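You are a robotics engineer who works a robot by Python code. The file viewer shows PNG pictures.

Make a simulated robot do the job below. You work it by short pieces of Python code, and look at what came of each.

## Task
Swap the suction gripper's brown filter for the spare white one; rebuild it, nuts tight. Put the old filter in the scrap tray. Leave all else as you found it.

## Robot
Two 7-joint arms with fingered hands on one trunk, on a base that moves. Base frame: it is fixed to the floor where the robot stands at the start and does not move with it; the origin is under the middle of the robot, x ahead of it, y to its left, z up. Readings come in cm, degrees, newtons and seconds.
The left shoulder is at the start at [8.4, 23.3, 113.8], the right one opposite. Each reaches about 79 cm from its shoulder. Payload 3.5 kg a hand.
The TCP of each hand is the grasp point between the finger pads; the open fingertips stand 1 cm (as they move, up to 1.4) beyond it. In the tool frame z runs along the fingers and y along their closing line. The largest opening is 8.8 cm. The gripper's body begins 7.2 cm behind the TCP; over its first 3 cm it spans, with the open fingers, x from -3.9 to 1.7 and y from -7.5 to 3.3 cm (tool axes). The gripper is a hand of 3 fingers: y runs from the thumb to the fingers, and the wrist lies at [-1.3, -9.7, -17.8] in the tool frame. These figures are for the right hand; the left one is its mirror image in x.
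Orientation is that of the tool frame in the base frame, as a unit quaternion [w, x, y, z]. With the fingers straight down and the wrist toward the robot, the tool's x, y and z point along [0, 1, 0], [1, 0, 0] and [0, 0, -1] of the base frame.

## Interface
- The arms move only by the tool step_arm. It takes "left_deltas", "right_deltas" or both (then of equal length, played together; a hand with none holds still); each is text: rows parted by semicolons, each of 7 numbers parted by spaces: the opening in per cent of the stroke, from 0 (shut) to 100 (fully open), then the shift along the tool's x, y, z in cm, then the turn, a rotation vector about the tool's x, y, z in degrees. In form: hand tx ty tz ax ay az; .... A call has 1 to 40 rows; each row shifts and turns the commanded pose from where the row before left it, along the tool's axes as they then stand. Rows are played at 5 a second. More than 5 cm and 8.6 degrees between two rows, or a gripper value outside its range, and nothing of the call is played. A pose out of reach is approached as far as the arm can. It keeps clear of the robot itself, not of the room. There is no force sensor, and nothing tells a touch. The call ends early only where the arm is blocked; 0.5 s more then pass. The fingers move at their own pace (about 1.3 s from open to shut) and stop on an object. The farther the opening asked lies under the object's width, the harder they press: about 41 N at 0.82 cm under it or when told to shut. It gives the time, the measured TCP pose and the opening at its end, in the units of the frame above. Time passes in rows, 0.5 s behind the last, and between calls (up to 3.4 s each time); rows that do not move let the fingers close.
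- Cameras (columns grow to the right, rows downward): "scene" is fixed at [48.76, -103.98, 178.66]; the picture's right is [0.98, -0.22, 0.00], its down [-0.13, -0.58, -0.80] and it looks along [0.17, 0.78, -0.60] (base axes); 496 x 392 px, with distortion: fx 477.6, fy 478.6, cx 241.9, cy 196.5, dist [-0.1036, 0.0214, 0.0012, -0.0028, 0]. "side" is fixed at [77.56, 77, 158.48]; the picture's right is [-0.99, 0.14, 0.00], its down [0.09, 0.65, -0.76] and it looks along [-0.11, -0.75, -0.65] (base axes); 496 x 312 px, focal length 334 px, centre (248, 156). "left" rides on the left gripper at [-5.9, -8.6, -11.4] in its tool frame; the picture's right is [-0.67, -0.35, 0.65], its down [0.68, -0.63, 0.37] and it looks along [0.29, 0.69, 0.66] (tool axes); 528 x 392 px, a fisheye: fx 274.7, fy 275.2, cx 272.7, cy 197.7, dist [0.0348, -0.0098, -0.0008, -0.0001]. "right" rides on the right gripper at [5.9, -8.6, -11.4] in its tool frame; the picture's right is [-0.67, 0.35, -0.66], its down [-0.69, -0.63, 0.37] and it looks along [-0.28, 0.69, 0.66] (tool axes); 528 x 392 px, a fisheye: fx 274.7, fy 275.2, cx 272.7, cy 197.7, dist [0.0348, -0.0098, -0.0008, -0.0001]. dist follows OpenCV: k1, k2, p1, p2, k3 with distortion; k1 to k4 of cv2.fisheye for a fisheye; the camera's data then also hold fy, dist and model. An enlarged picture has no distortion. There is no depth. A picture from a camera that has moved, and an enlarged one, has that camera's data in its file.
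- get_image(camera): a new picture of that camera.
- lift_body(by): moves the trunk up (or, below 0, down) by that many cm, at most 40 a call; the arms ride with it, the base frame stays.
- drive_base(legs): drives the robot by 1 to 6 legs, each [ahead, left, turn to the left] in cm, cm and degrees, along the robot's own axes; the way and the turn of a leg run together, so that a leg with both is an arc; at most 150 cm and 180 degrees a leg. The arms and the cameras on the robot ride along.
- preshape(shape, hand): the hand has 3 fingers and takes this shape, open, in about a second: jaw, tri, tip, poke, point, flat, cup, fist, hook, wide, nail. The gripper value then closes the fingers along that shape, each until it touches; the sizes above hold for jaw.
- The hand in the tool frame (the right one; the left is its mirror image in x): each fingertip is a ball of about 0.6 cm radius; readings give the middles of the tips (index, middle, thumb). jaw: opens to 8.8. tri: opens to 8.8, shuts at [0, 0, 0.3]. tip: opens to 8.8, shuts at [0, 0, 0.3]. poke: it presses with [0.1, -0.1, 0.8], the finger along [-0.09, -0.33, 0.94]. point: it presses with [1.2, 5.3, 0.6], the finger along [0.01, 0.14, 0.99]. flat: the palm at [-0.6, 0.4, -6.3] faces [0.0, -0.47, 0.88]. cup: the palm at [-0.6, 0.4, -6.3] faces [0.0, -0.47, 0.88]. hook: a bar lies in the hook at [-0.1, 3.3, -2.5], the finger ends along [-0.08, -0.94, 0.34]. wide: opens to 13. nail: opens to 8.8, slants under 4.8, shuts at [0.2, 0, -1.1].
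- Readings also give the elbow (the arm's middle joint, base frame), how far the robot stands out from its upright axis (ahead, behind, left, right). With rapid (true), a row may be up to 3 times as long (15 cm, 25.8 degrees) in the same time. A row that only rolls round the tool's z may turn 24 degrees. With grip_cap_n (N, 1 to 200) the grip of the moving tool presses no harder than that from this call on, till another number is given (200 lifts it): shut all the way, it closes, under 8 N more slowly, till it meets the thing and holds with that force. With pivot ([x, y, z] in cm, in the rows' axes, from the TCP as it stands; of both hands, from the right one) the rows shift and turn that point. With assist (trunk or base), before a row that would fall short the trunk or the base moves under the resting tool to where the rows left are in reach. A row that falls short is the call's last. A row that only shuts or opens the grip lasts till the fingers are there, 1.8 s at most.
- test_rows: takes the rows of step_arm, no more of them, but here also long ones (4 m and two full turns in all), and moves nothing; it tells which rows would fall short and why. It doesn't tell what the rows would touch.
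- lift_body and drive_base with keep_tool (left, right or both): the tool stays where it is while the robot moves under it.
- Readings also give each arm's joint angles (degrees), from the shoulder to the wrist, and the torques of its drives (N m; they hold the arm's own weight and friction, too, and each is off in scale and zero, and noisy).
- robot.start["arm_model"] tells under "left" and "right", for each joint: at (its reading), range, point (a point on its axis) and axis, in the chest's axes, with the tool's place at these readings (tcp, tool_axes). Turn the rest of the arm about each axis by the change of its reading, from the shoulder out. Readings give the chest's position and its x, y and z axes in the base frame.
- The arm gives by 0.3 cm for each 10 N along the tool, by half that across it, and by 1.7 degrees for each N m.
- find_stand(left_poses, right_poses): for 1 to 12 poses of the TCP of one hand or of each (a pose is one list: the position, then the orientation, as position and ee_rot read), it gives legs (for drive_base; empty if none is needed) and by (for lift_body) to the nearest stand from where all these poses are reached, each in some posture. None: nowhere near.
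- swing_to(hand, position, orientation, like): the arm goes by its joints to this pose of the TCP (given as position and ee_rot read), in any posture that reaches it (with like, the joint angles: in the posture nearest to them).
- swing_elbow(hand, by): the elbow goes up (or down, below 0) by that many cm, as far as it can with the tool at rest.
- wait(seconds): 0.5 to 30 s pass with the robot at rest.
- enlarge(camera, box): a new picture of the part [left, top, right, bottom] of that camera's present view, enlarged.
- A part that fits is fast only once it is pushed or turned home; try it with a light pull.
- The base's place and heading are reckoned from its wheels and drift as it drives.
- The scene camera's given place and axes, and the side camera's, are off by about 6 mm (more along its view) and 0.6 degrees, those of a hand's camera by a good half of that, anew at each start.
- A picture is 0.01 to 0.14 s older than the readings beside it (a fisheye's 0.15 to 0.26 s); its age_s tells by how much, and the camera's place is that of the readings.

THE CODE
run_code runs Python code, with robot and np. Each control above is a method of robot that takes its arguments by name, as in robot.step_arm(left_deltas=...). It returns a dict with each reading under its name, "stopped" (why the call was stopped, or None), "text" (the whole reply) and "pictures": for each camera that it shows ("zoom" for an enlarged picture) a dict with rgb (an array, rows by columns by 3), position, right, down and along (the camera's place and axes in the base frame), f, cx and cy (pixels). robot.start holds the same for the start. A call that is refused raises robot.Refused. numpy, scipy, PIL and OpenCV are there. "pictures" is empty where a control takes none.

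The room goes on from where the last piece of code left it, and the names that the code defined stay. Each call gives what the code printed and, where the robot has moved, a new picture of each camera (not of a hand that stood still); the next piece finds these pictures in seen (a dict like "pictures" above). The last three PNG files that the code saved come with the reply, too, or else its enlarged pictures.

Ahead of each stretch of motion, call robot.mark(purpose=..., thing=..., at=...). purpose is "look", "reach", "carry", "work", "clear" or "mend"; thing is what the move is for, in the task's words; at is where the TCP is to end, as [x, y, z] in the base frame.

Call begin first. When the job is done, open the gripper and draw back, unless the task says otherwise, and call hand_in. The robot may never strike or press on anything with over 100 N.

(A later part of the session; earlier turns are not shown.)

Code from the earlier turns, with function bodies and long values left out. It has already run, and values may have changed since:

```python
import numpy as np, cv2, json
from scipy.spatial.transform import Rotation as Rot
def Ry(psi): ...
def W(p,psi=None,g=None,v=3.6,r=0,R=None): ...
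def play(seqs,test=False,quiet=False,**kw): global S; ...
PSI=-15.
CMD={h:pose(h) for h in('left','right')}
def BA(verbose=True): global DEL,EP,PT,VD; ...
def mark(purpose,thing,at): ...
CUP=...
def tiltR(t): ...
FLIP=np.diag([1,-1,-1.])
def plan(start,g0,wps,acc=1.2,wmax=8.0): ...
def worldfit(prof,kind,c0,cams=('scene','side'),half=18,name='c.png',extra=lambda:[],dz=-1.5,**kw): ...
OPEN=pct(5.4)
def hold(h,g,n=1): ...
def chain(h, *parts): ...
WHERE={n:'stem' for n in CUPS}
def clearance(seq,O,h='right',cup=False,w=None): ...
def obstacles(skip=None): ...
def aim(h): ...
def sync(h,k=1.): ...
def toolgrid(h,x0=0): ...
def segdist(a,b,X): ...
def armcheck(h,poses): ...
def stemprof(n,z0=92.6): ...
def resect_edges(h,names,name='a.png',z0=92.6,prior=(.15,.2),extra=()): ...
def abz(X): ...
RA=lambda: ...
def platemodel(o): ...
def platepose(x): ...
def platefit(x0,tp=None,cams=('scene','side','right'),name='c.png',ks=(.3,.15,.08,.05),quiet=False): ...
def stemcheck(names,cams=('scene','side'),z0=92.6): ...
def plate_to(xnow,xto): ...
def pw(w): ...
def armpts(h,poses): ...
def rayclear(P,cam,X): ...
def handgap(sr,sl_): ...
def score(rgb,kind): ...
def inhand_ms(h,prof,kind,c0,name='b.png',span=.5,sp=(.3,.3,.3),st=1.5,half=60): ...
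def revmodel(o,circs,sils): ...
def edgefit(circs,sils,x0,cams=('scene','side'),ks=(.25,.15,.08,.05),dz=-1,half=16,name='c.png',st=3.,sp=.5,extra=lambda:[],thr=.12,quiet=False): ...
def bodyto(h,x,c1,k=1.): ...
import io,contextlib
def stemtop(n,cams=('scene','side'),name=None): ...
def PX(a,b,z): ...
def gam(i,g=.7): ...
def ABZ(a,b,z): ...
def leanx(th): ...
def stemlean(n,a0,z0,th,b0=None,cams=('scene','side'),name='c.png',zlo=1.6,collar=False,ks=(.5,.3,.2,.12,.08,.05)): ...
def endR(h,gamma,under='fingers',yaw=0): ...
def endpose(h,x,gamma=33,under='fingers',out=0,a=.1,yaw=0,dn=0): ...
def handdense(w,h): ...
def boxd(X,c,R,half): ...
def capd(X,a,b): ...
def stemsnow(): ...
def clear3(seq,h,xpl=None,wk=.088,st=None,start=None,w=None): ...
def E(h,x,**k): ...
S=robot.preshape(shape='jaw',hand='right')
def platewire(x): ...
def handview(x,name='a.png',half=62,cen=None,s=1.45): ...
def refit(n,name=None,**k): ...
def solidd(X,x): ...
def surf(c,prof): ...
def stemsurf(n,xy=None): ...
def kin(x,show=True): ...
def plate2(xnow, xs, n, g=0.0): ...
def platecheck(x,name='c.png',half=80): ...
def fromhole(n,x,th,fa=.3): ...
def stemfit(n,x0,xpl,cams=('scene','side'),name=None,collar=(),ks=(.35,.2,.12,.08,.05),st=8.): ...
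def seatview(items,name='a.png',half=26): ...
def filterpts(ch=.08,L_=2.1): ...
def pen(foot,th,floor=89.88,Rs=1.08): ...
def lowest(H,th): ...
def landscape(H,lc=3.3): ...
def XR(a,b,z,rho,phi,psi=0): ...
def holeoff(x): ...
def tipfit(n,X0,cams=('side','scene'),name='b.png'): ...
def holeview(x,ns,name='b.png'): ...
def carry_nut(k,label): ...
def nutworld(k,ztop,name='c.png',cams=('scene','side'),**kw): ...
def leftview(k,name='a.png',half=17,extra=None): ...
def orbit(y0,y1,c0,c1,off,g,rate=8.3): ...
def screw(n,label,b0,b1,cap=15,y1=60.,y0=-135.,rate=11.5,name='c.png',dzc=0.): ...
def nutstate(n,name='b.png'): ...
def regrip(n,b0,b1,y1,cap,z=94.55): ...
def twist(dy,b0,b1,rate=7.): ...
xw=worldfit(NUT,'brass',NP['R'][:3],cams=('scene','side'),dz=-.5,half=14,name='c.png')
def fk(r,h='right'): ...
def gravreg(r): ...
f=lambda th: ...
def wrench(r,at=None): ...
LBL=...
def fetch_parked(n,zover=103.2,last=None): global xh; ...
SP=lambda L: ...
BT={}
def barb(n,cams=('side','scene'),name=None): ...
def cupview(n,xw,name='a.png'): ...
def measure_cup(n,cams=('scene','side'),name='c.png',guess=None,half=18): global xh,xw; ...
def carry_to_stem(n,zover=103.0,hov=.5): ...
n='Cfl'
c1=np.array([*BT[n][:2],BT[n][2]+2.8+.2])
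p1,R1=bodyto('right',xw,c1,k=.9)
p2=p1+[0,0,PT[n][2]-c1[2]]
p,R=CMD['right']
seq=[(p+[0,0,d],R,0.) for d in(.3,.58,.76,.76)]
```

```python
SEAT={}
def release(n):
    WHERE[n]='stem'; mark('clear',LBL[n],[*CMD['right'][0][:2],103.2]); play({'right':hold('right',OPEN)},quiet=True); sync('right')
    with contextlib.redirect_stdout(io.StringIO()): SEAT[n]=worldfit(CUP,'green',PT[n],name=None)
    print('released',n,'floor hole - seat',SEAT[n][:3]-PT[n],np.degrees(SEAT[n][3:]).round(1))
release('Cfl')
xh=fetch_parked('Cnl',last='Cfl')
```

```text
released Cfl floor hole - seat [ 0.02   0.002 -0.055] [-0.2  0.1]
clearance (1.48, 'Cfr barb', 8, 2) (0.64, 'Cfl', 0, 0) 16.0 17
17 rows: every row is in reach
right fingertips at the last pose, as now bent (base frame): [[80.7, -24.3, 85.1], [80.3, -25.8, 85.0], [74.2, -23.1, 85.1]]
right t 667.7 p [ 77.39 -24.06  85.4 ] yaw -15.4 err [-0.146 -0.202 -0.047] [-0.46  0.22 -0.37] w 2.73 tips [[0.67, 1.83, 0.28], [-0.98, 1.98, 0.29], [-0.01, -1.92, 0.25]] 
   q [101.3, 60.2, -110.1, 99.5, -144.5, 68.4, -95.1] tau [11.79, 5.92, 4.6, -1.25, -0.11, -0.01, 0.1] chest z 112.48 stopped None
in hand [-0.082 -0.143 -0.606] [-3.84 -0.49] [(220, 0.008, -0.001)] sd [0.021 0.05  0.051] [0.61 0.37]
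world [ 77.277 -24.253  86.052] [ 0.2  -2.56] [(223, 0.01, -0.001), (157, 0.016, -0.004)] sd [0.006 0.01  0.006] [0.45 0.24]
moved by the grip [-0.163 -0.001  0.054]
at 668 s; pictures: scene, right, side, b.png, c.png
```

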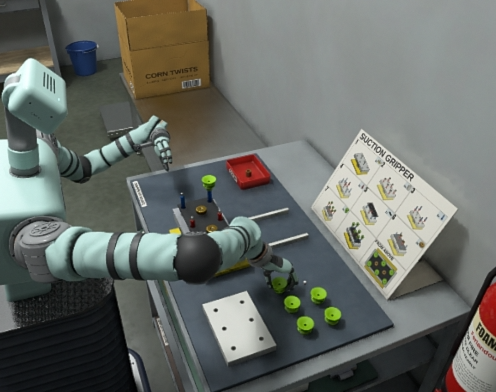

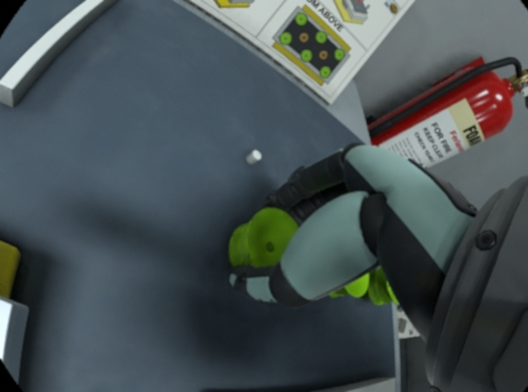

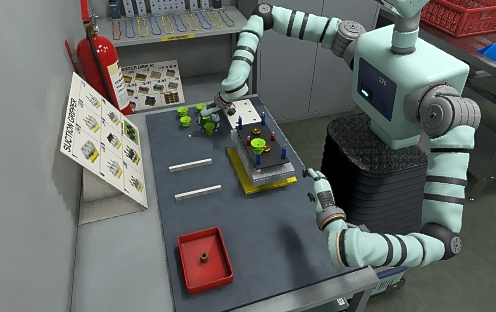

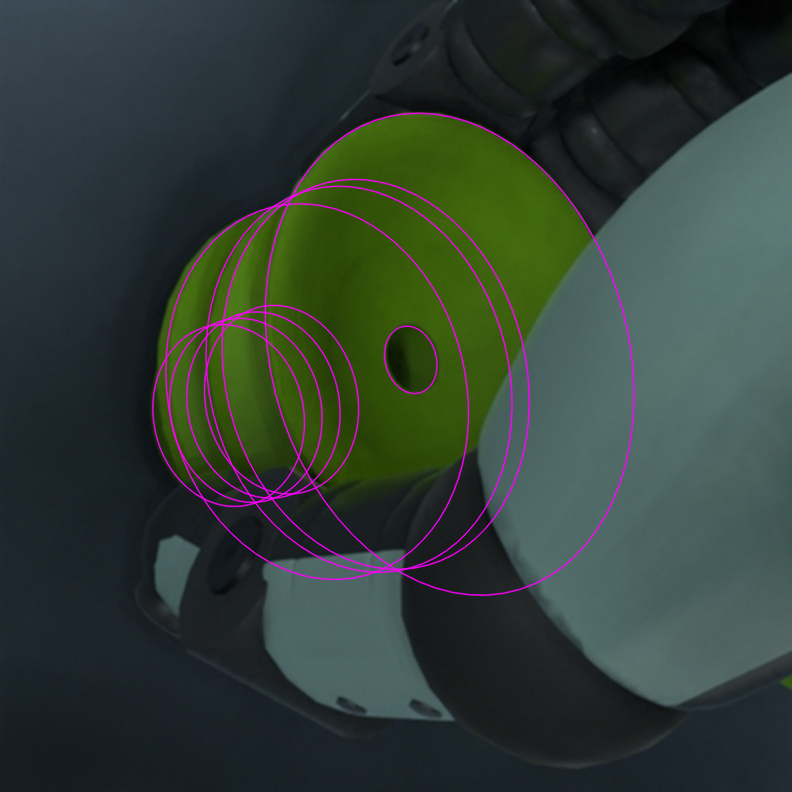

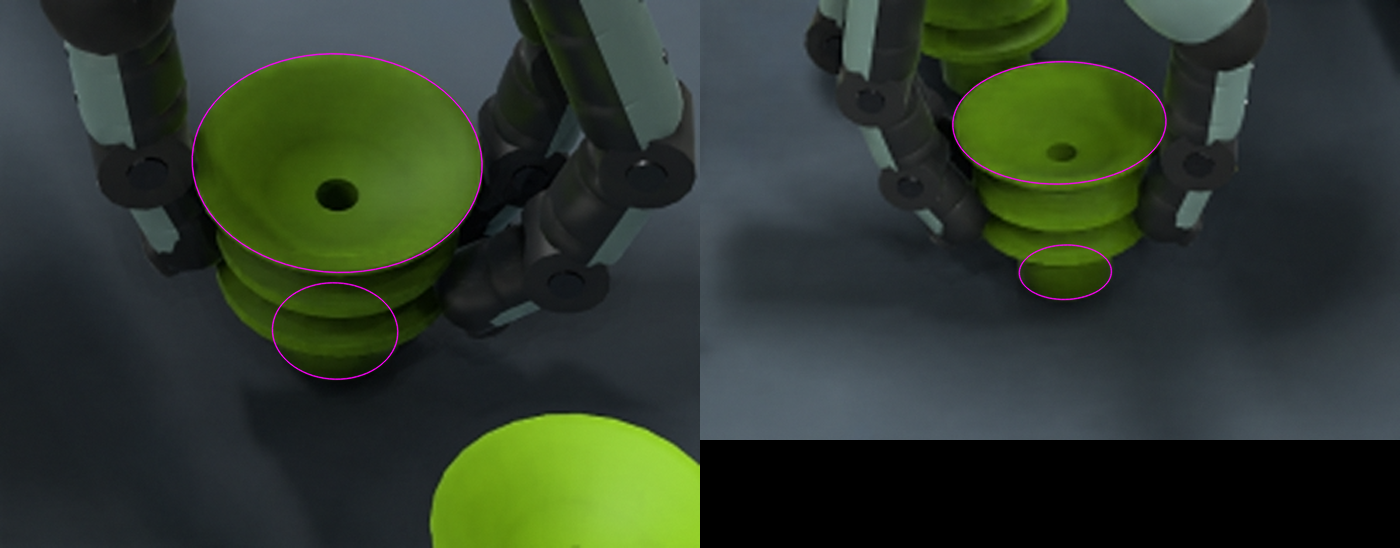

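```python
BIAS_C=np.array([.16,-.05,0.])
def carry_to_stem(n,zover=103.0,hov=.5,lean=(-1.8,0.)):
    p=CMD['right'][0]; Q=Rot.from_rotvec(np.radians([lean[1],-lean[0],0])).as_matrix(); Rt=Q@Ry(PSI)
    tg=BT[n]+[0,0,hov+2.8]-Rt@(xh[:3]+[0.03,-.05,0])-BIAS_C; top=np.array([tg[0],tg[1],zover]); u=(p-top)*[1,1,0]; D=np.linalg.norm(u); u/=D
    O=[o for o in obstacles(n)]; best=None
    for lev in np.arange(5,D-5,1.):
        seq=plan(CMD['right'],0,[W(p+[0,0,1.2],v=.8),W(p+[0,0,6.],r=(2.,6)),W(top+u*lev,R=Rt,r=(6,3)),W(top,r=(2.5,1.3)),W(tg,v=1.4)]); c=clearance(seq,O,cup=True)
        if best is None or c[0]>best[0][0]+.05: best=(c,lev,seq)
        if c[0]>1.3: break
    c,lev,seq=best; print('clearance',c,lev,len(seq)); assert c[0]>1.0
    assert play({'right':seq},test=True)['text'].startswith('every')
    mark('carry',LBL[n]+' onto its stem',tg-[0,0,1.4]); play({'right':seq}); WHERE[n]='hand'
    measure_cup(n); cupview(n,xw)
carry_to_stem('Cnl')
```

```text
clearance (1.32, 'Cfr barb', 8, 16) 20.0 17
17 rows: every row is in reach
right fingertips at the last pose, as now bent (base frame): [[58.6, 4.5, 100.5], [58.2, 2.9, 100.5], [54.7, 4.9, 100.7]]
right t 671.6 p [ 56.64   4.37 100.7 ] yaw -15.3 err [ 0.065  0.017 -0.196] [-0.18 -0.06 -0.27] w 2.66 tips [[0.67, 1.83, 0.28], [-0.92, 1.97, 0.36], [0.02, -2.03, 0.19]] 
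   q [131.6, 23.3, -95.7, 101.7, -122.7, 103.5, -85.3] tau [10.17, 8.0, 4.09, -3.42, -0.28, 0.05, 0.16] chest z 112.5 stopped None
world [ 56.599   4.202 101.445] [-0.21 -0.18] [(228, 0.016, -0.003), (249, 0.013, -0.001)] sd [0.007 0.011 0.005] [0.38 0.25]
in hand [-0.082 -0.157 -0.638] axis by hand cam [-0.7 -0.4] by fixed [-0.2  0.2] | neck - barb [ 0.054 -0.112  0.437] real-cmd [ 0.177 -0.113 -0.094] F [ 1.5  1.7 -0.8]
at 672 s; pictures: scene, right, side, c.png, a.png
```

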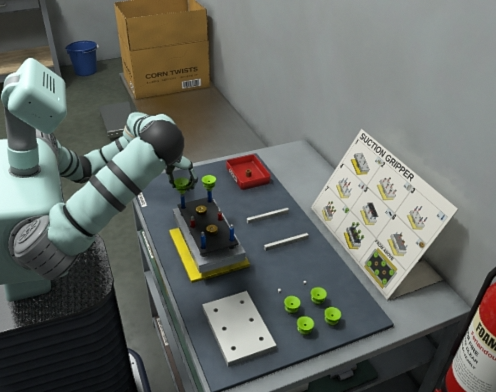

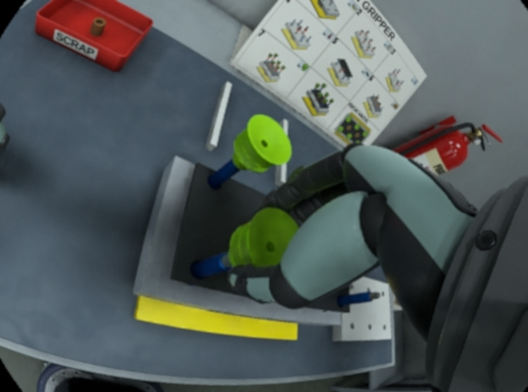

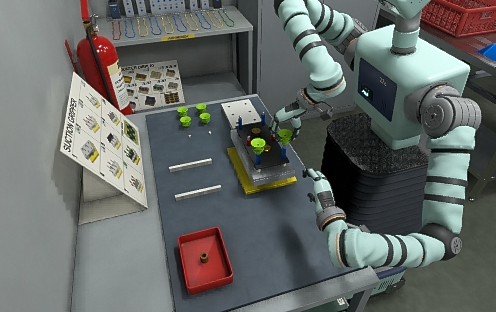

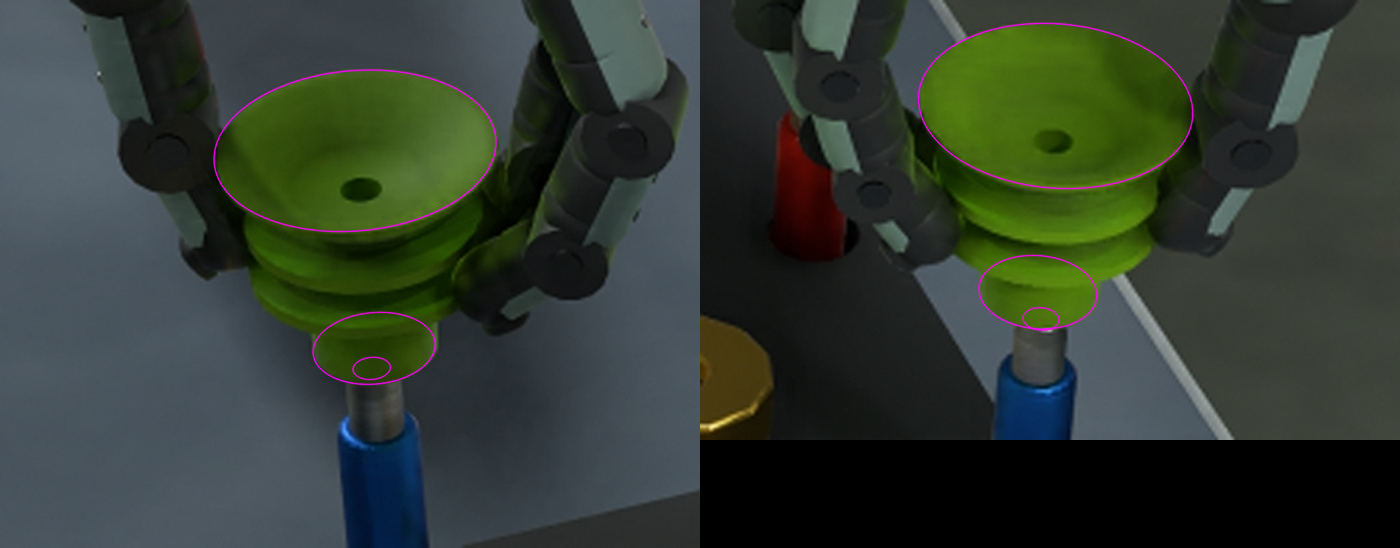

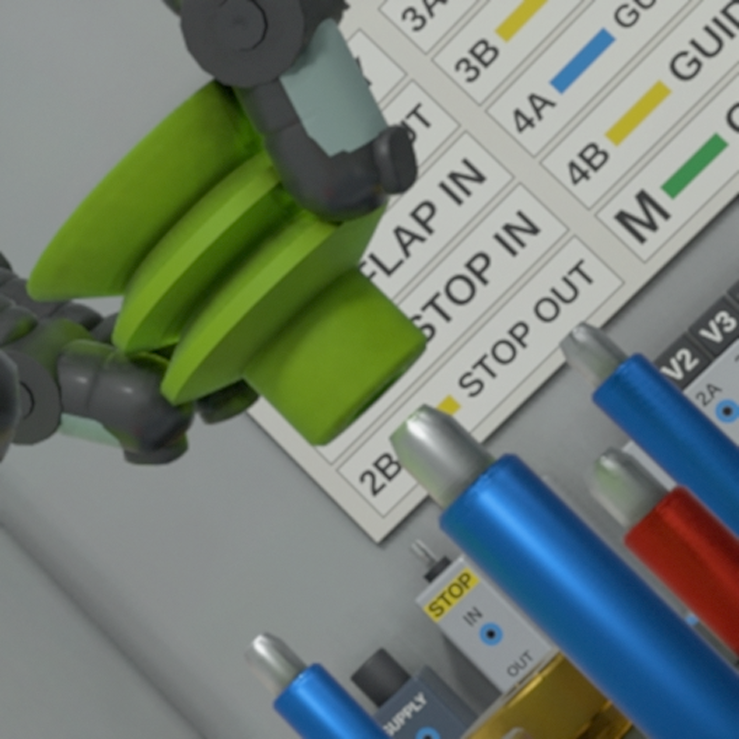

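```python
def seat_cup(n,press=.55,pull=.27,cams=('scene','side'),k=.9):
    zs=PT[n][2]-.055; c1=np.array([*BT[n][:2],BT[n][2]+2.8+.2]); p1,R1=bodyto('right',xw,c1,k=k if np.degrees(np.hypot(*xw[3:]))>.7 else 0.)
    p2=p1+[0,0,zs-c1[2]]
    seq=[(p1,R1,0.)]+[(p1+(p2-p1)*f,R1,0.) for f in(.22,.52,.82)]+[(p2-[0,0,d],R1,0.) for d in(.1,.35,press,press)]
    if np.linalg.norm((p1-CMD['right'][0])[:2])>.2: seq=[seq[0]]+seq
    mark('work','press the '+LBL[n]+' home',p2); play({'right':seq},quiet=True)
    measure_cup(n,guess=PT[n]-[0,0,.055],cams=cams,name='b.png'); d=xw[:3]-PT[n]; print('pressed: floor hole - seat',d)
    if d[2]>0.0 or S['stopped']: cupview(n,xw); return False
    p,R=CMD['right']; T_=press+pull; mark('work','try the '+LBL[n]+' with a light pull',p+[0,0,T_])
    play({'right':[(p+[0,0,T_*f],R,0.) for f in(.4,.76,1,1)]},quiet=True)
    measure_cup(n,guess=PT[n]-[0,0,.055],cams=cams); d2=xw[:3]-PT[n]; cupview(n,xw); print('pulled: floor hole - seat',d2,'aim',aim('right')-CMD['right'][0])
    return d2[2]-d[2]<.03
print(seat_cup('Cnl'))
```

```text
world [ 56.536   4.273 100.107] [-0.64 -0.06] [(227, 0.016, -0.002), (230, 0.012, -0.001)] sd [0.006 0.012 0.005] [0.41 0.25]
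in hand [-0.138 -0.178 -0.772] axis by hand cam [-0.1  0.3] by fixed [-0.1  0.6] | neck - barb [-0.015 -0.062 -0.901] real-cmd [ 0.189 -0.094  0.341] F [ -1.7   3.9 -13.1]
pressed: floor hole - seat [-0.05   0.004 -0.035]
world [ 56.541   4.268 100.11 ] [-0.52  0.01] [(221, 0.016, -0.002), (232, 0.013, -0.0)] sd [0.007 0.012 0.005] [0.41 0.25]
in hand [-0.112 -0.187 -0.631] axis by hand cam [-0.3  0.1] by fixed [0.  0.5] | neck - barb [-0.014 -0.061 -0.898] real-cmd [ 0.201 -0.126 -0.335] F [3.2 2.4 6.5]
pulled: floor hole - seat [-0.045 -0.001 -0.032] aim [ 0.009  0.043 -0.071]
True
at 674 s; pictures: scene, right, side, b.png, c.png, a.png
```

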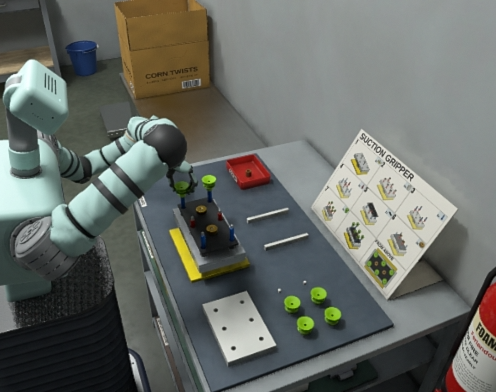

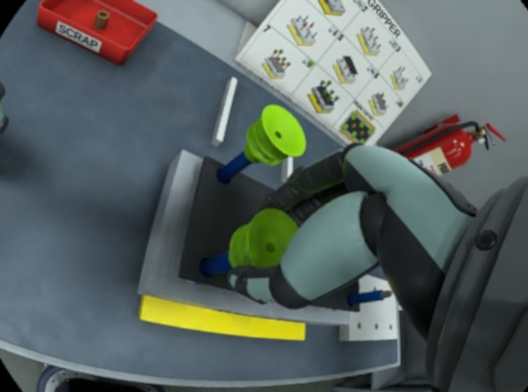

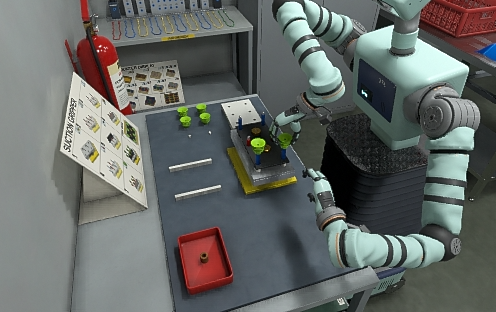

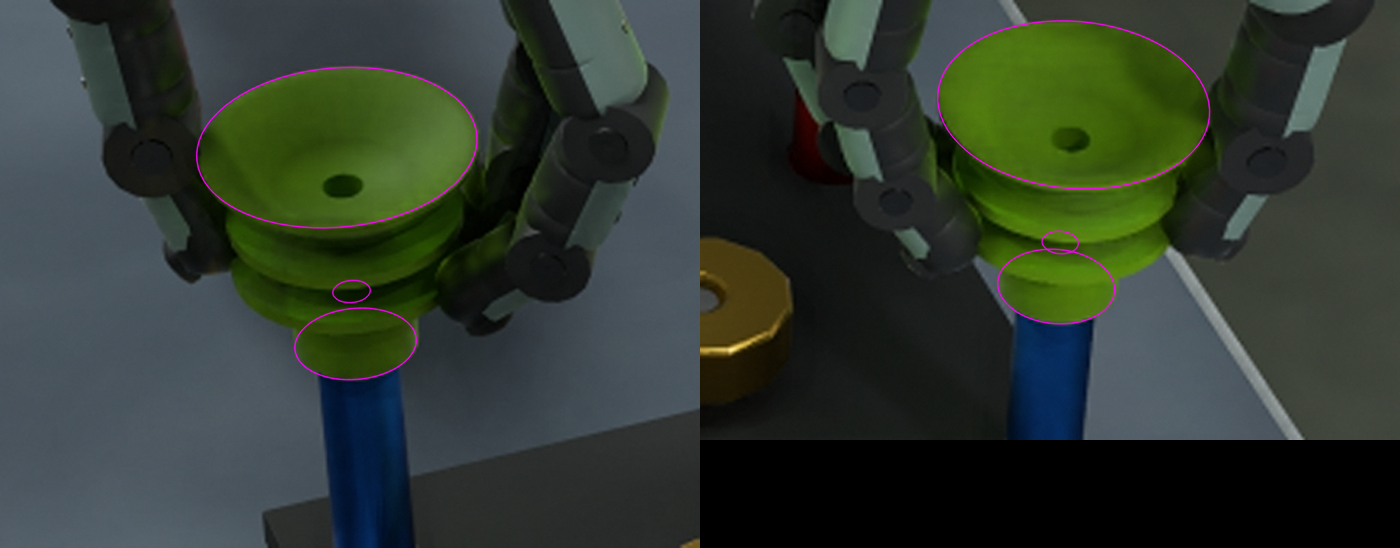

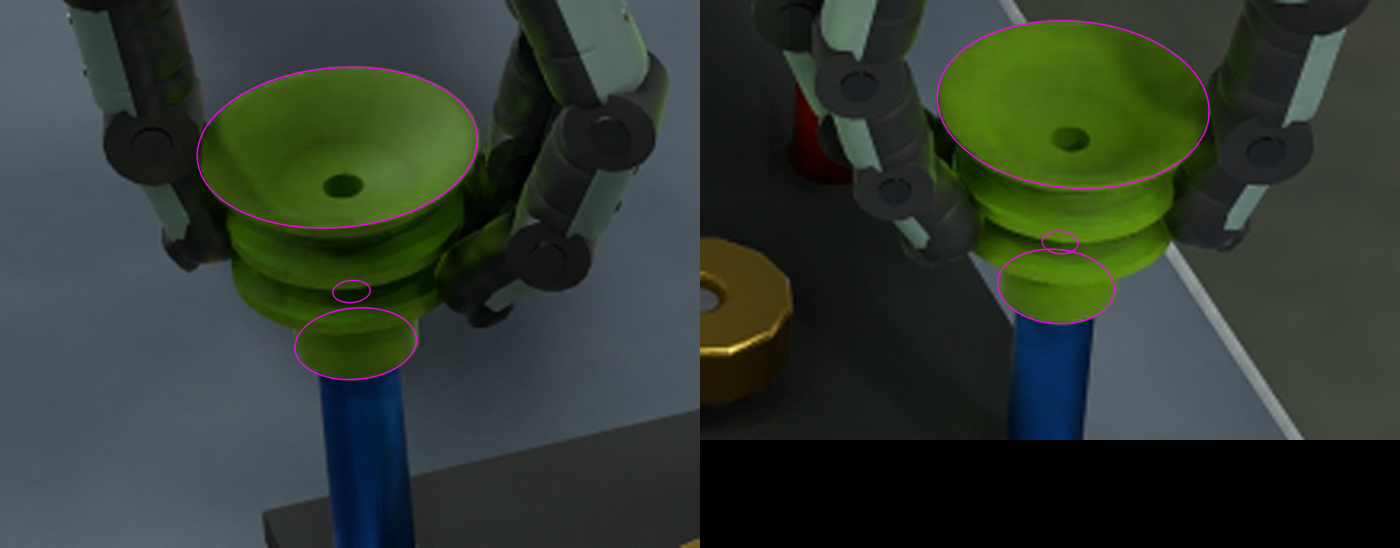

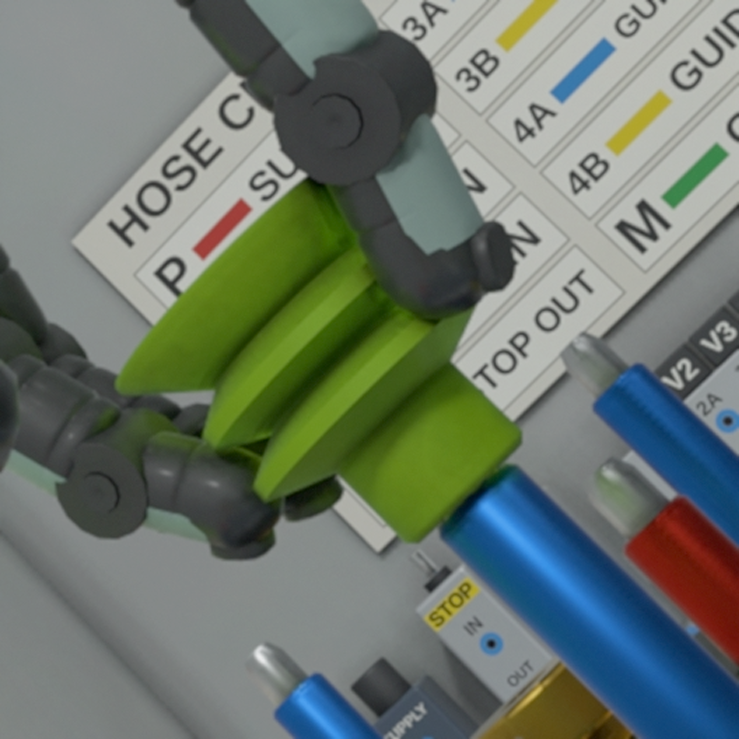

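```python
BIAS_P=np.array([-.08,-.27,0.])
release('Cnl')
xh=fetch_parked('Dfm',last='Cnl')
assert not S['stopped'] and 2.3<S['right_width']<3.2 and abs(xh[2]+.6)<.2 and np.hypot(xh[0],xh[1]+.15)<.3
ax=CMD['right'][1]@FLIP@tiltR(xh[3:])@[0,0,1.]; print('lean',np.degrees(ax[:2]))
carry_to_stem('Dfm',lean=(0.45*np.degrees(ax[0]),0.))
```

```text
released Cnl floor hole - seat [-0.049 -0.005 -0.034] [-0.4  0.1]
clearance (1.38, 'Cfr barb', 8, 2) (0.56, 'Cnl', 0, 0) 17.0 20
20 rows: every row is in reach
right fingertips at the last pose, as now bent (base frame): [[89.2, -30.1, 85.0], [88.8, -31.6, 85.1], [82.6, -28.8, 85.1]]
right t 681.8 p [ 86.04 -29.69  85.29] yaw -15.4 err [-0.098 -0.129 -0.159] [ 0.    0.   -0.44] w 2.7 tips [[0.52, 1.87, 0.4], [-0.89, 1.86, 0.3], [-0.01, -2.01, 0.2]] 
   q [96.7, 58.7, -107.2, 76.1, -129.3, 55.1, -113.0] tau [12.46, 5.77, 4.05, -0.15, 0.23, 0.1, 0.15] chest z 112.1 stopped None
in hand [ 0.083 -0.138 -0.648] [-2.79  0.07] [(232, 0.009, -0.001)] sd [0.019 0.047 0.046] [0.62 0.37]
world [ 85.845 -29.937  86.019] [-0.4  -1.31] [(220, 0.01, -0.001), (152, 0.014, -0.005)] sd [0.006 0.009 0.006] [0.45 0.25]
moved by the grip [-0.096  0.019  0.02 ]
lean [-2.676  0.788]
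clearance (2.67, 'Dnm parked', 0, 11) 5.0 17
17 rows: every row is in reach
right fingertips at the last pose, as now bent (base frame): [[67.8, -3.4, 98.6], [67.4, -4.8, 98.7], [63.9, -2.9, 98.9]]
right t 685.5 p [65.72 -3.3  99.01] yaw -15.5 err [-0.158  0.084 -0.063] [-0.3   0.31 -0.52] w 2.7 tips [[0.46, 1.88, 0.23], [-0.98, 1.87, 0.27], [0.09, -2.1, 0.13]] 
   q [125.9, 37.5, -102.3, 104.1, -127.3, 94.8, -91.5] tau [11.53, 7.08, 4.13, -2.84, -0.37, 0.0, 0.16] chest z 112.19 stopped None
world [65.662 -3.363 99.816] [-0.73 -0.08] [(247, 0.015, -0.001), (216, 0.017, -0.002)] sd [0.007 0.013 0.006] [0.42 0.26]
in hand [ 0.109 -0.249 -0.753] axis by hand cam [-0.5  0.6] by fixed [-0.1  0.7] | neck - barb [-0.233 -0.123  0.592] real-cmd [-0.02  -0.149 -0.014] F [ 1.6  0.1 -0.8]
at 686 s; pictures: scene, right, side, b.png, c.png, a.png
```

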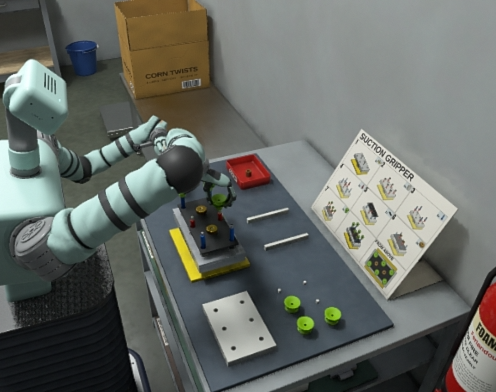

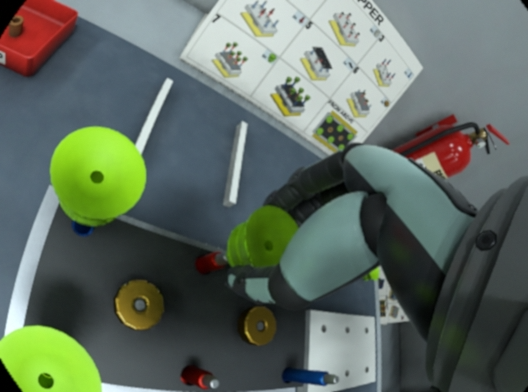

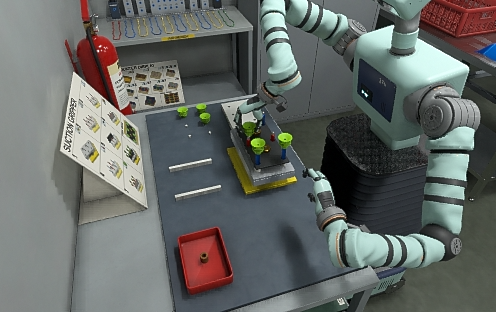

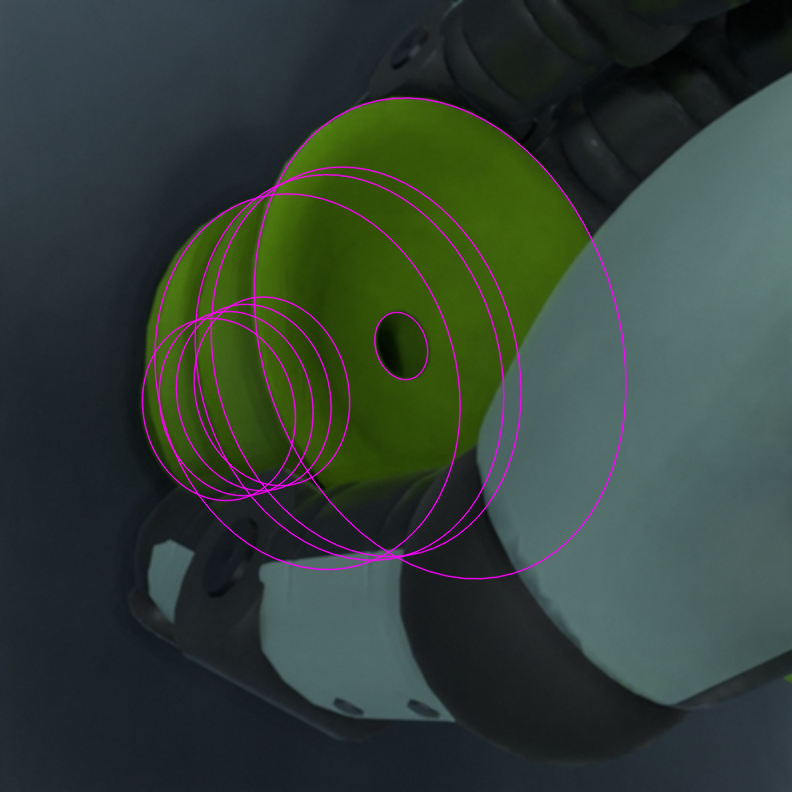

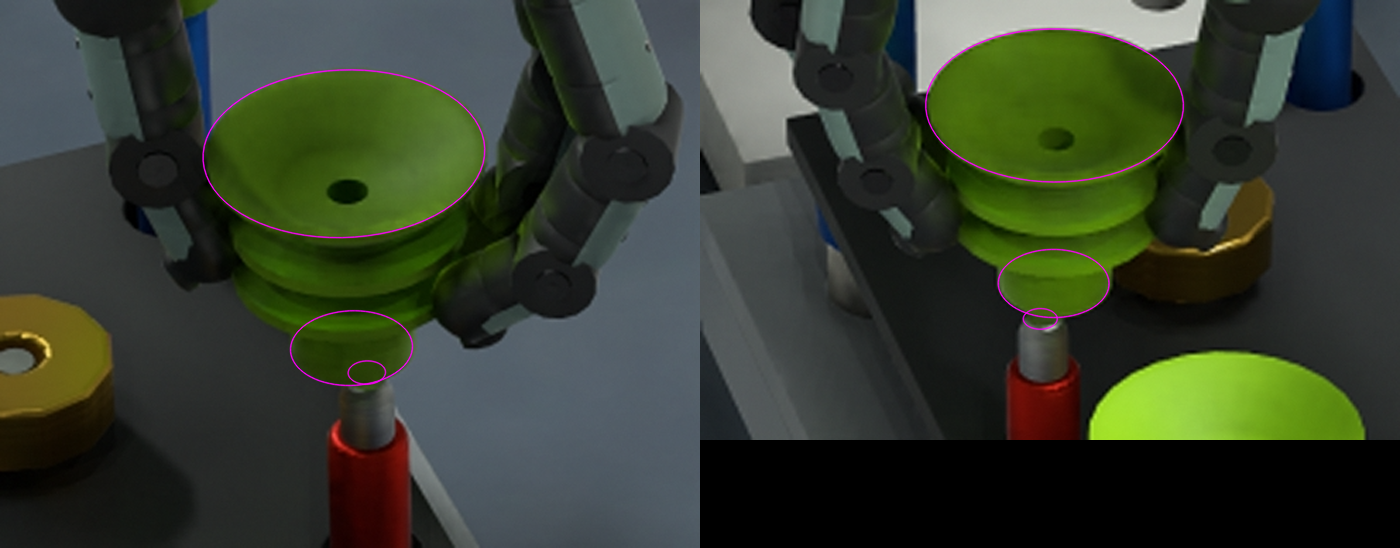

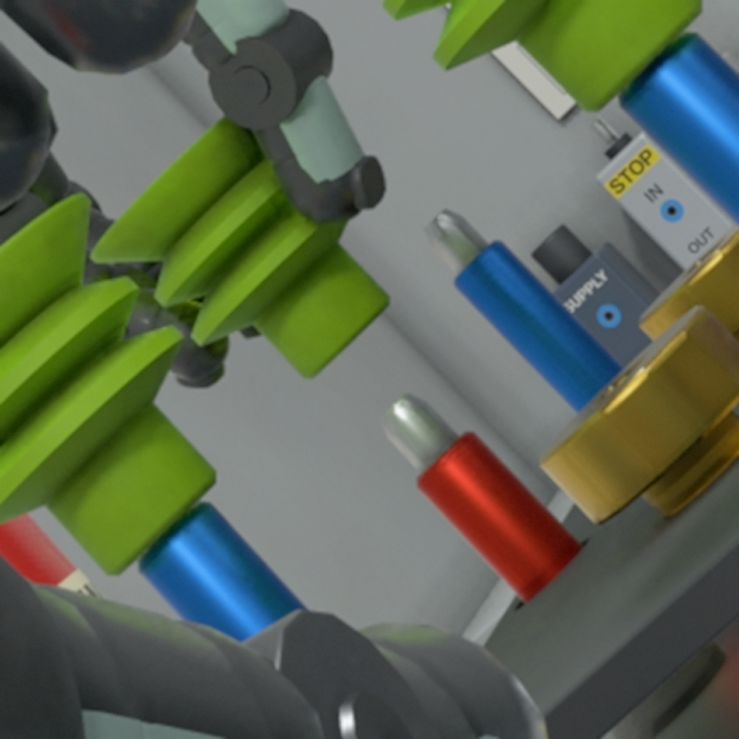

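```python
BT['Dfm']=BT['Dfm']+[-.02,.02,0]
print(seat_cup('Dfm',pull=.22))
```

```text
world [65.873 -3.335 98.284] [-0.6   0.45] [(252, 0.014, -0.002), (223, 0.014, 0.001)] sd [0.006 0.013 0.005] [0.44 0.24]
in hand [ 0.03  -0.277 -0.862] axis by hand cam [ 0.2 -0. ] by fixed [0.4 0.6] | neck - barb [-0.028 -0.109 -0.94 ] real-cmd [ 0.019 -0.157  0.418] F [  1.4   3.5 -12.4]
pressed: floor hole - seat [-0.05  -0.007 -0.061]
world [65.88  -3.349 98.287] [-0.46  0.46] [(244, 0.013, -0.0), (225, 0.015, 0.001)] sd [0.006 0.013 0.005] [0.45 0.24]
in hand [ 0.038 -0.332 -0.736] axis by hand cam [ 0.  -0.2] by fixed [0.5 0.5] | neck - barb [-0.022 -0.116 -0.937] real-cmd [ 0.08  -0.195 -0.224] F [ 4.8 -1.7  2.6]
pulled: floor hole - seat [-0.044 -0.021 -0.058] aim [-0.066 -0.039 -0.021]
True
at 689 s; pictures: scene, right, side, b.png, c.png, a.png
```

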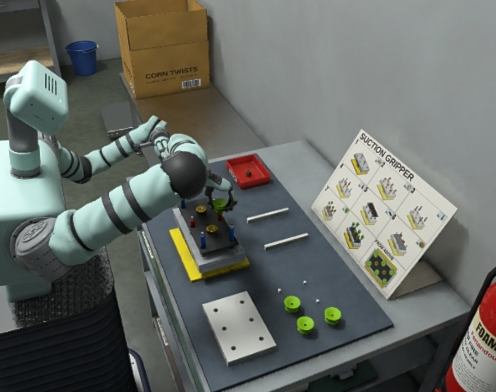

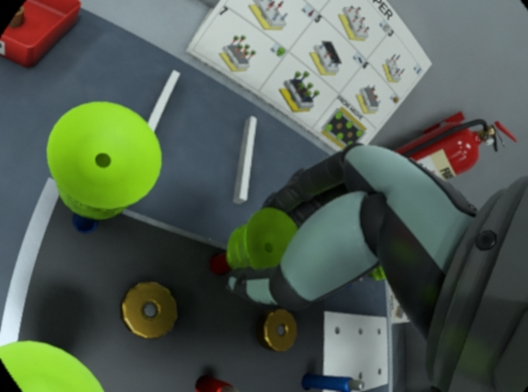

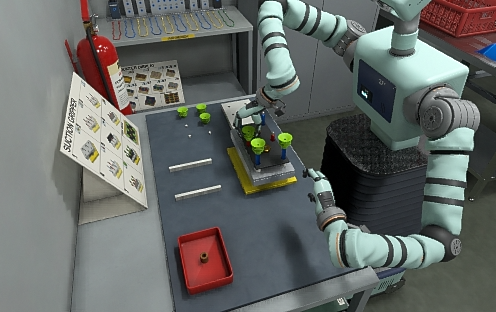

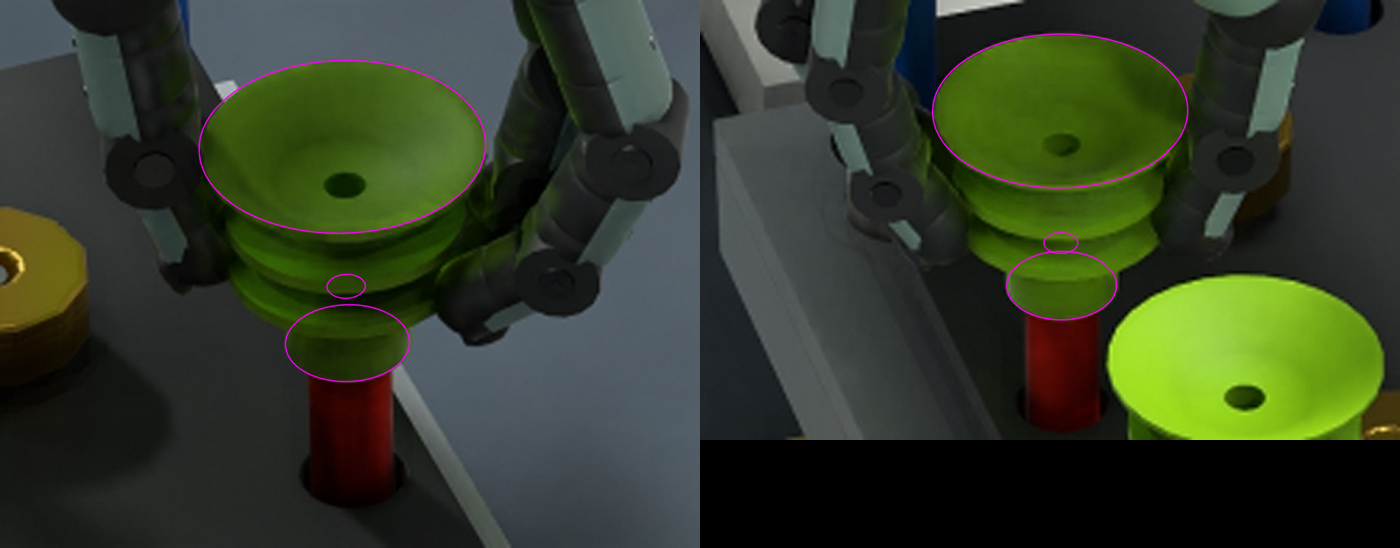

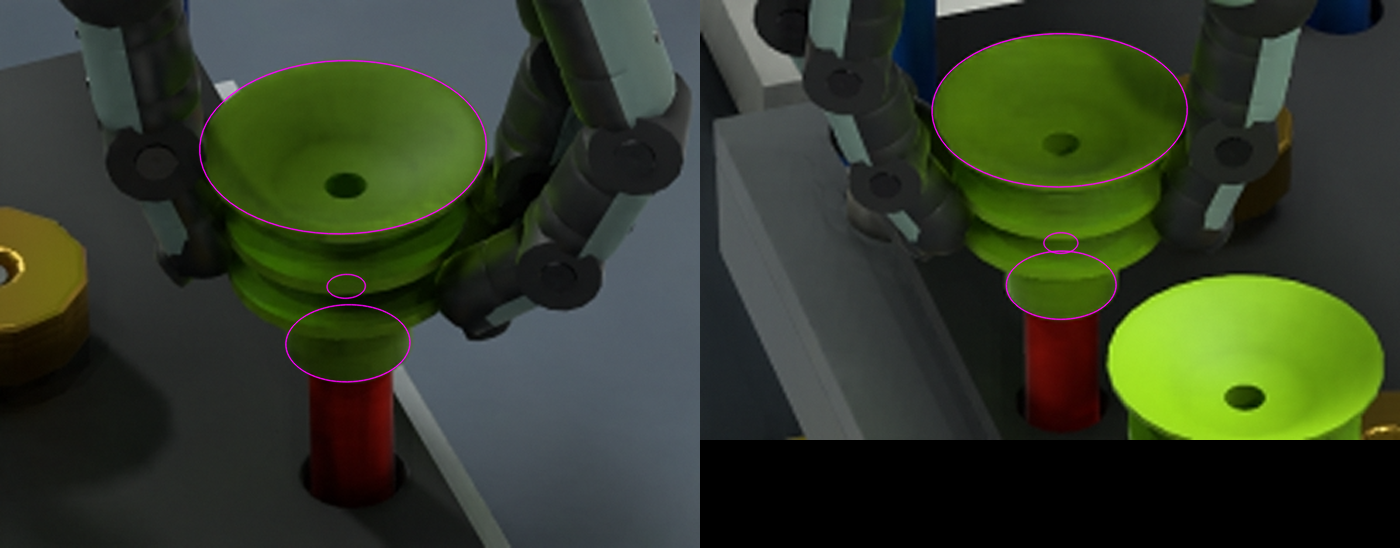

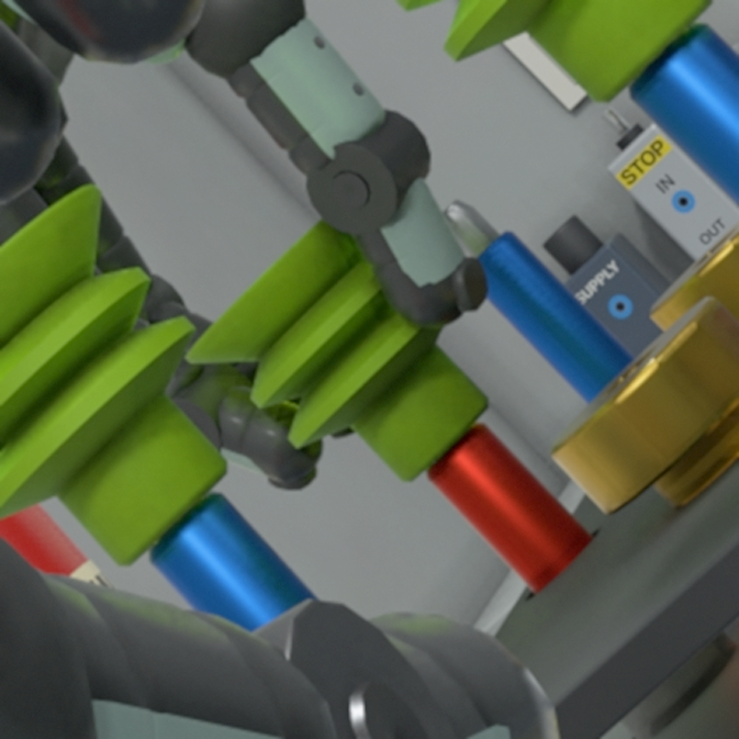

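```python
BIAS_P=np.array([-.08,-.2,0.]); BIAS_C=np.array([.1,-.1,0.])
def next_cup(prev,n):
    global xh
    release(prev)
    xh=fetch_parked(n,last=prev)
    assert not S['stopped'] and 2.3<S['right_width']<3.2 and abs(xh[2]+.6)<.2 and np.hypot(xh[0],xh[1]+.15)<.3
    ax=CMD['right'][1]@FLIP@tiltR(xh[3:])@[0,0,1.]; print('lean',np.degrees(ax[:2]))
    carry_to_stem(n,lean=(0.45*np.degrees(ax[0]),0.))
next_cup('Dfm','Dnm')
```

```text
released Dfm floor hole - seat [-0.053 -0.017 -0.055] [-0.3  0.5]
clearance (1.48, 'Cfr barb', 5, 2) (0.57, 'Dfm', 0, 2) 7.0 16
16 rows: every row is in reach
right fingertips at the last pose, as now bent (base frame): [[81.8, -31.3, 85.1], [81.4, -32.7, 85.2], [75.2, -30.0, 85.2]]
right t 695.2 p [ 78.52 -31.07  85.33] yaw -15.2 err [-0.203 -0.186 -0.123] [-0.12  0.34 -0.21] w 2.89 tips [[0.55, 1.98, 0.32], [-0.99, 1.98, 0.33], [-0.02, -1.97, 0.21]] 
   q [99.8, 69.9, -110.9, 99.4, -142.1, 60.6, -100.3] tau [11.18, 4.97, 4.3, 0.15, -0.03, 0.18, 0.13] chest z 112.08 stopped None
in hand [ 0.08  -0.058 -0.637] [-4.58  0.14] [(235, 0.009, -0.001)] sd [0.016 0.041 0.043] [0.59 0.39]
world [ 78.37  -31.147  86.047] [-0.71 -2.76] [(241, 0.01, -0.003), (152, 0.015, -0.001)] sd [0.006 0.01  0.006] [0.46 0.25]
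moved by the grip [-0.157  0.061  0.045]
lean [-4.38   1.322]
clearance (1.37, 'Cfr barb', 10, 0) 5.0 17
17 rows: every row is in reach
right fingertips at the last pose, as now bent (base frame): [[60.0, -4.5, 98.8], [59.6, -6.1, 98.8], [56.1, -4.1, 99.0]]
right t 699.0 p [57.83 -4.58 99.19] yaw -15.5 err [-0.174  0.082  0.111] [-0.29  0.27 -0.52] w 2.66 tips [[0.57, 1.87, 0.33], [-0.97, 2.02, 0.29], [-0.01, -2.06, 0.23]] 
   q [128.7, 38.8, -98.8, 118.9, -127.3, 101.2, -81.9] tau [10.45, 6.28, 3.94, -2.45, -0.22, 0.08, 0.14] chest z 112.05 stopped None
world [57.938 -4.567 99.862] [-2.82  0.21] [(246, 0.014, -0.001), (220, 0.01, -0.005)] sd [0.006 0.012 0.005] [0.41 0.24]
in hand [ 0.144 -0.163 -0.706] axis by hand cam [-0.3  2.8] by fixed [0.2 2.8] | neck - barb [-0.123 -0.077  0.647] real-cmd [ 0.03  -0.086  0.074] F [ 0.7  0.6 -0.3]
at 699 s; pictures: scene, right, side, b.png, c.png, a.png
```

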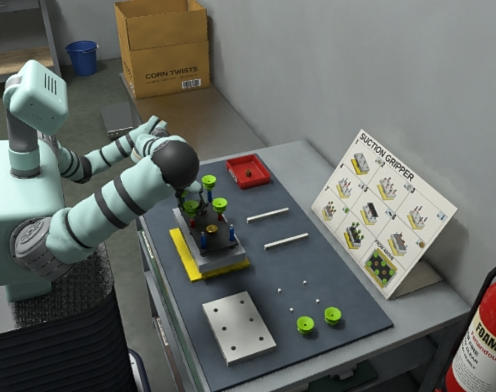

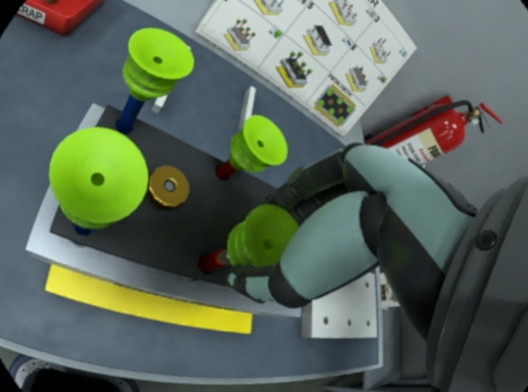

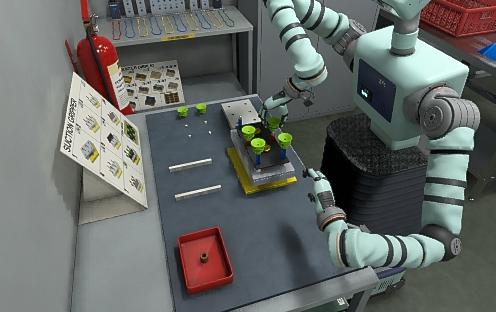

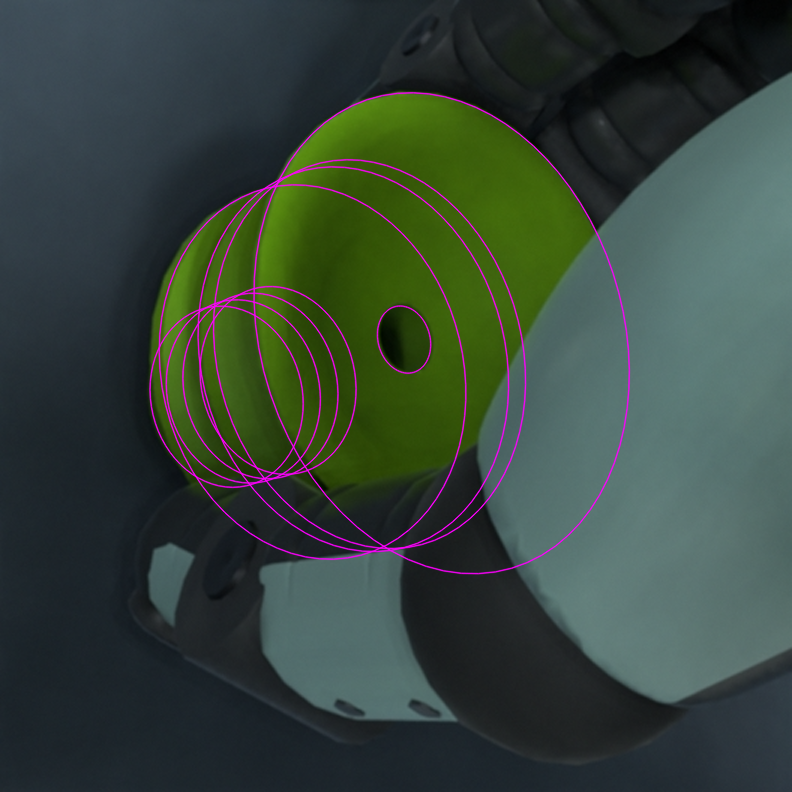

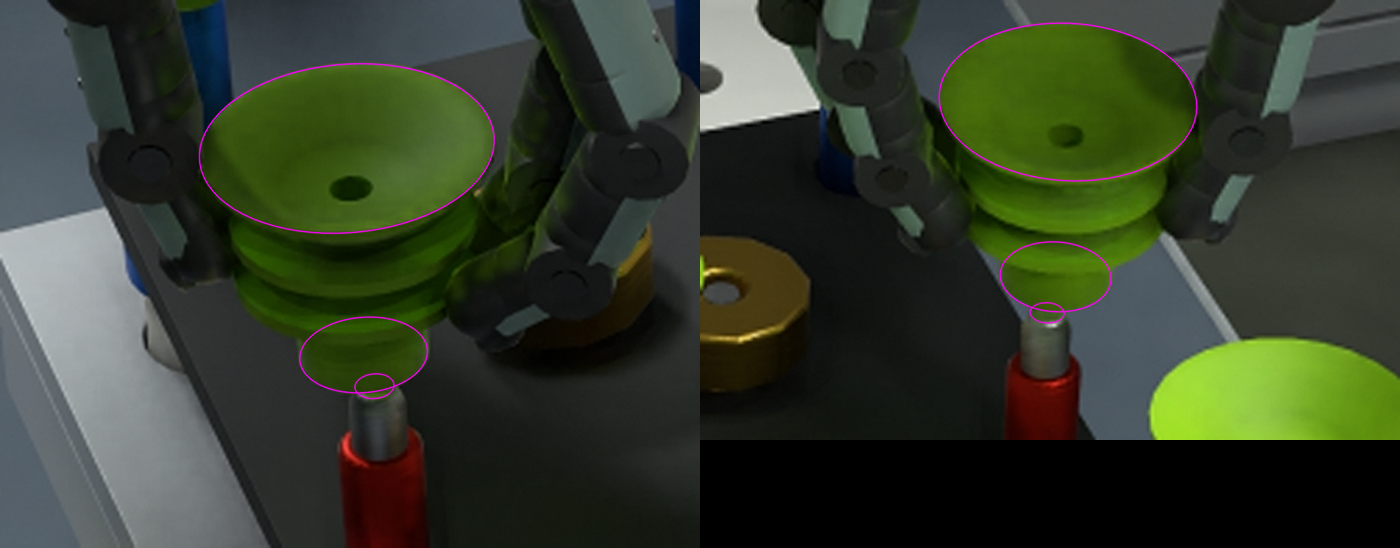

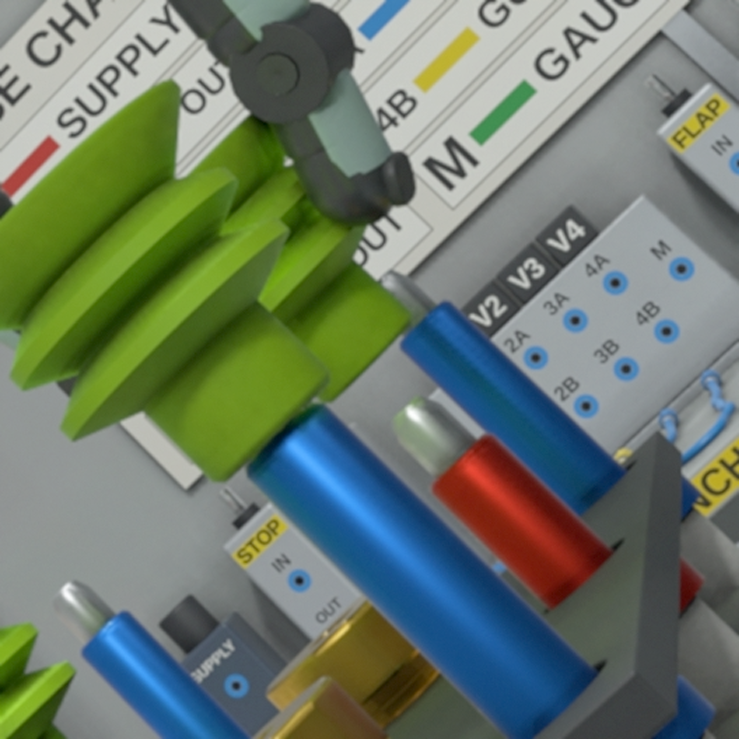

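```python
BT['Dnm']=BT['Dnm']+[.02,0,0]
print(seat_cup('Dnm',pull=.22))
```

```text
world [58.018 -4.599 98.299] [-0.55 -0.3 ] [(226, 0.015, -0.004), (207, 0.011, 0.0)] sd [0.007 0.012 0.005] [0.42 0.24]
in hand [ 0.122 -0.166 -0.865] axis by hand cam [-0.7 -0. ] by fixed [-0.3  0.5] | neck - barb [-0.037  0.002 -0.919] real-cmd [-0.019 -0.033  0.47 ] F [-4.9  0.4 -9. ]
pressed: floor hole - seat [-0.012  0.019 -0.047]
world [58.038 -4.596 98.305] [-0.52 -0.06] [(219, 0.014, -0.003), (211, 0.012, 0.0)] sd [0.007 0.012 0.005] [0.41 0.25]
in hand [ 0.106 -0.177 -0.704] axis by hand cam [-0.7 -0. ] by fixed [-0.1  0.5] | neck - barb [-0.029  0.006 -0.913] real-cmd [ 0.02  -0.025 -0.133] F [-0.3  1.3  1.7]
pulled: floor hole - seat [ 0.008  0.022 -0.041] aim [-0.121  0.058  0.042]
True
at 702 s; pictures: scene, right, side, b.png, c.png, a.png
```

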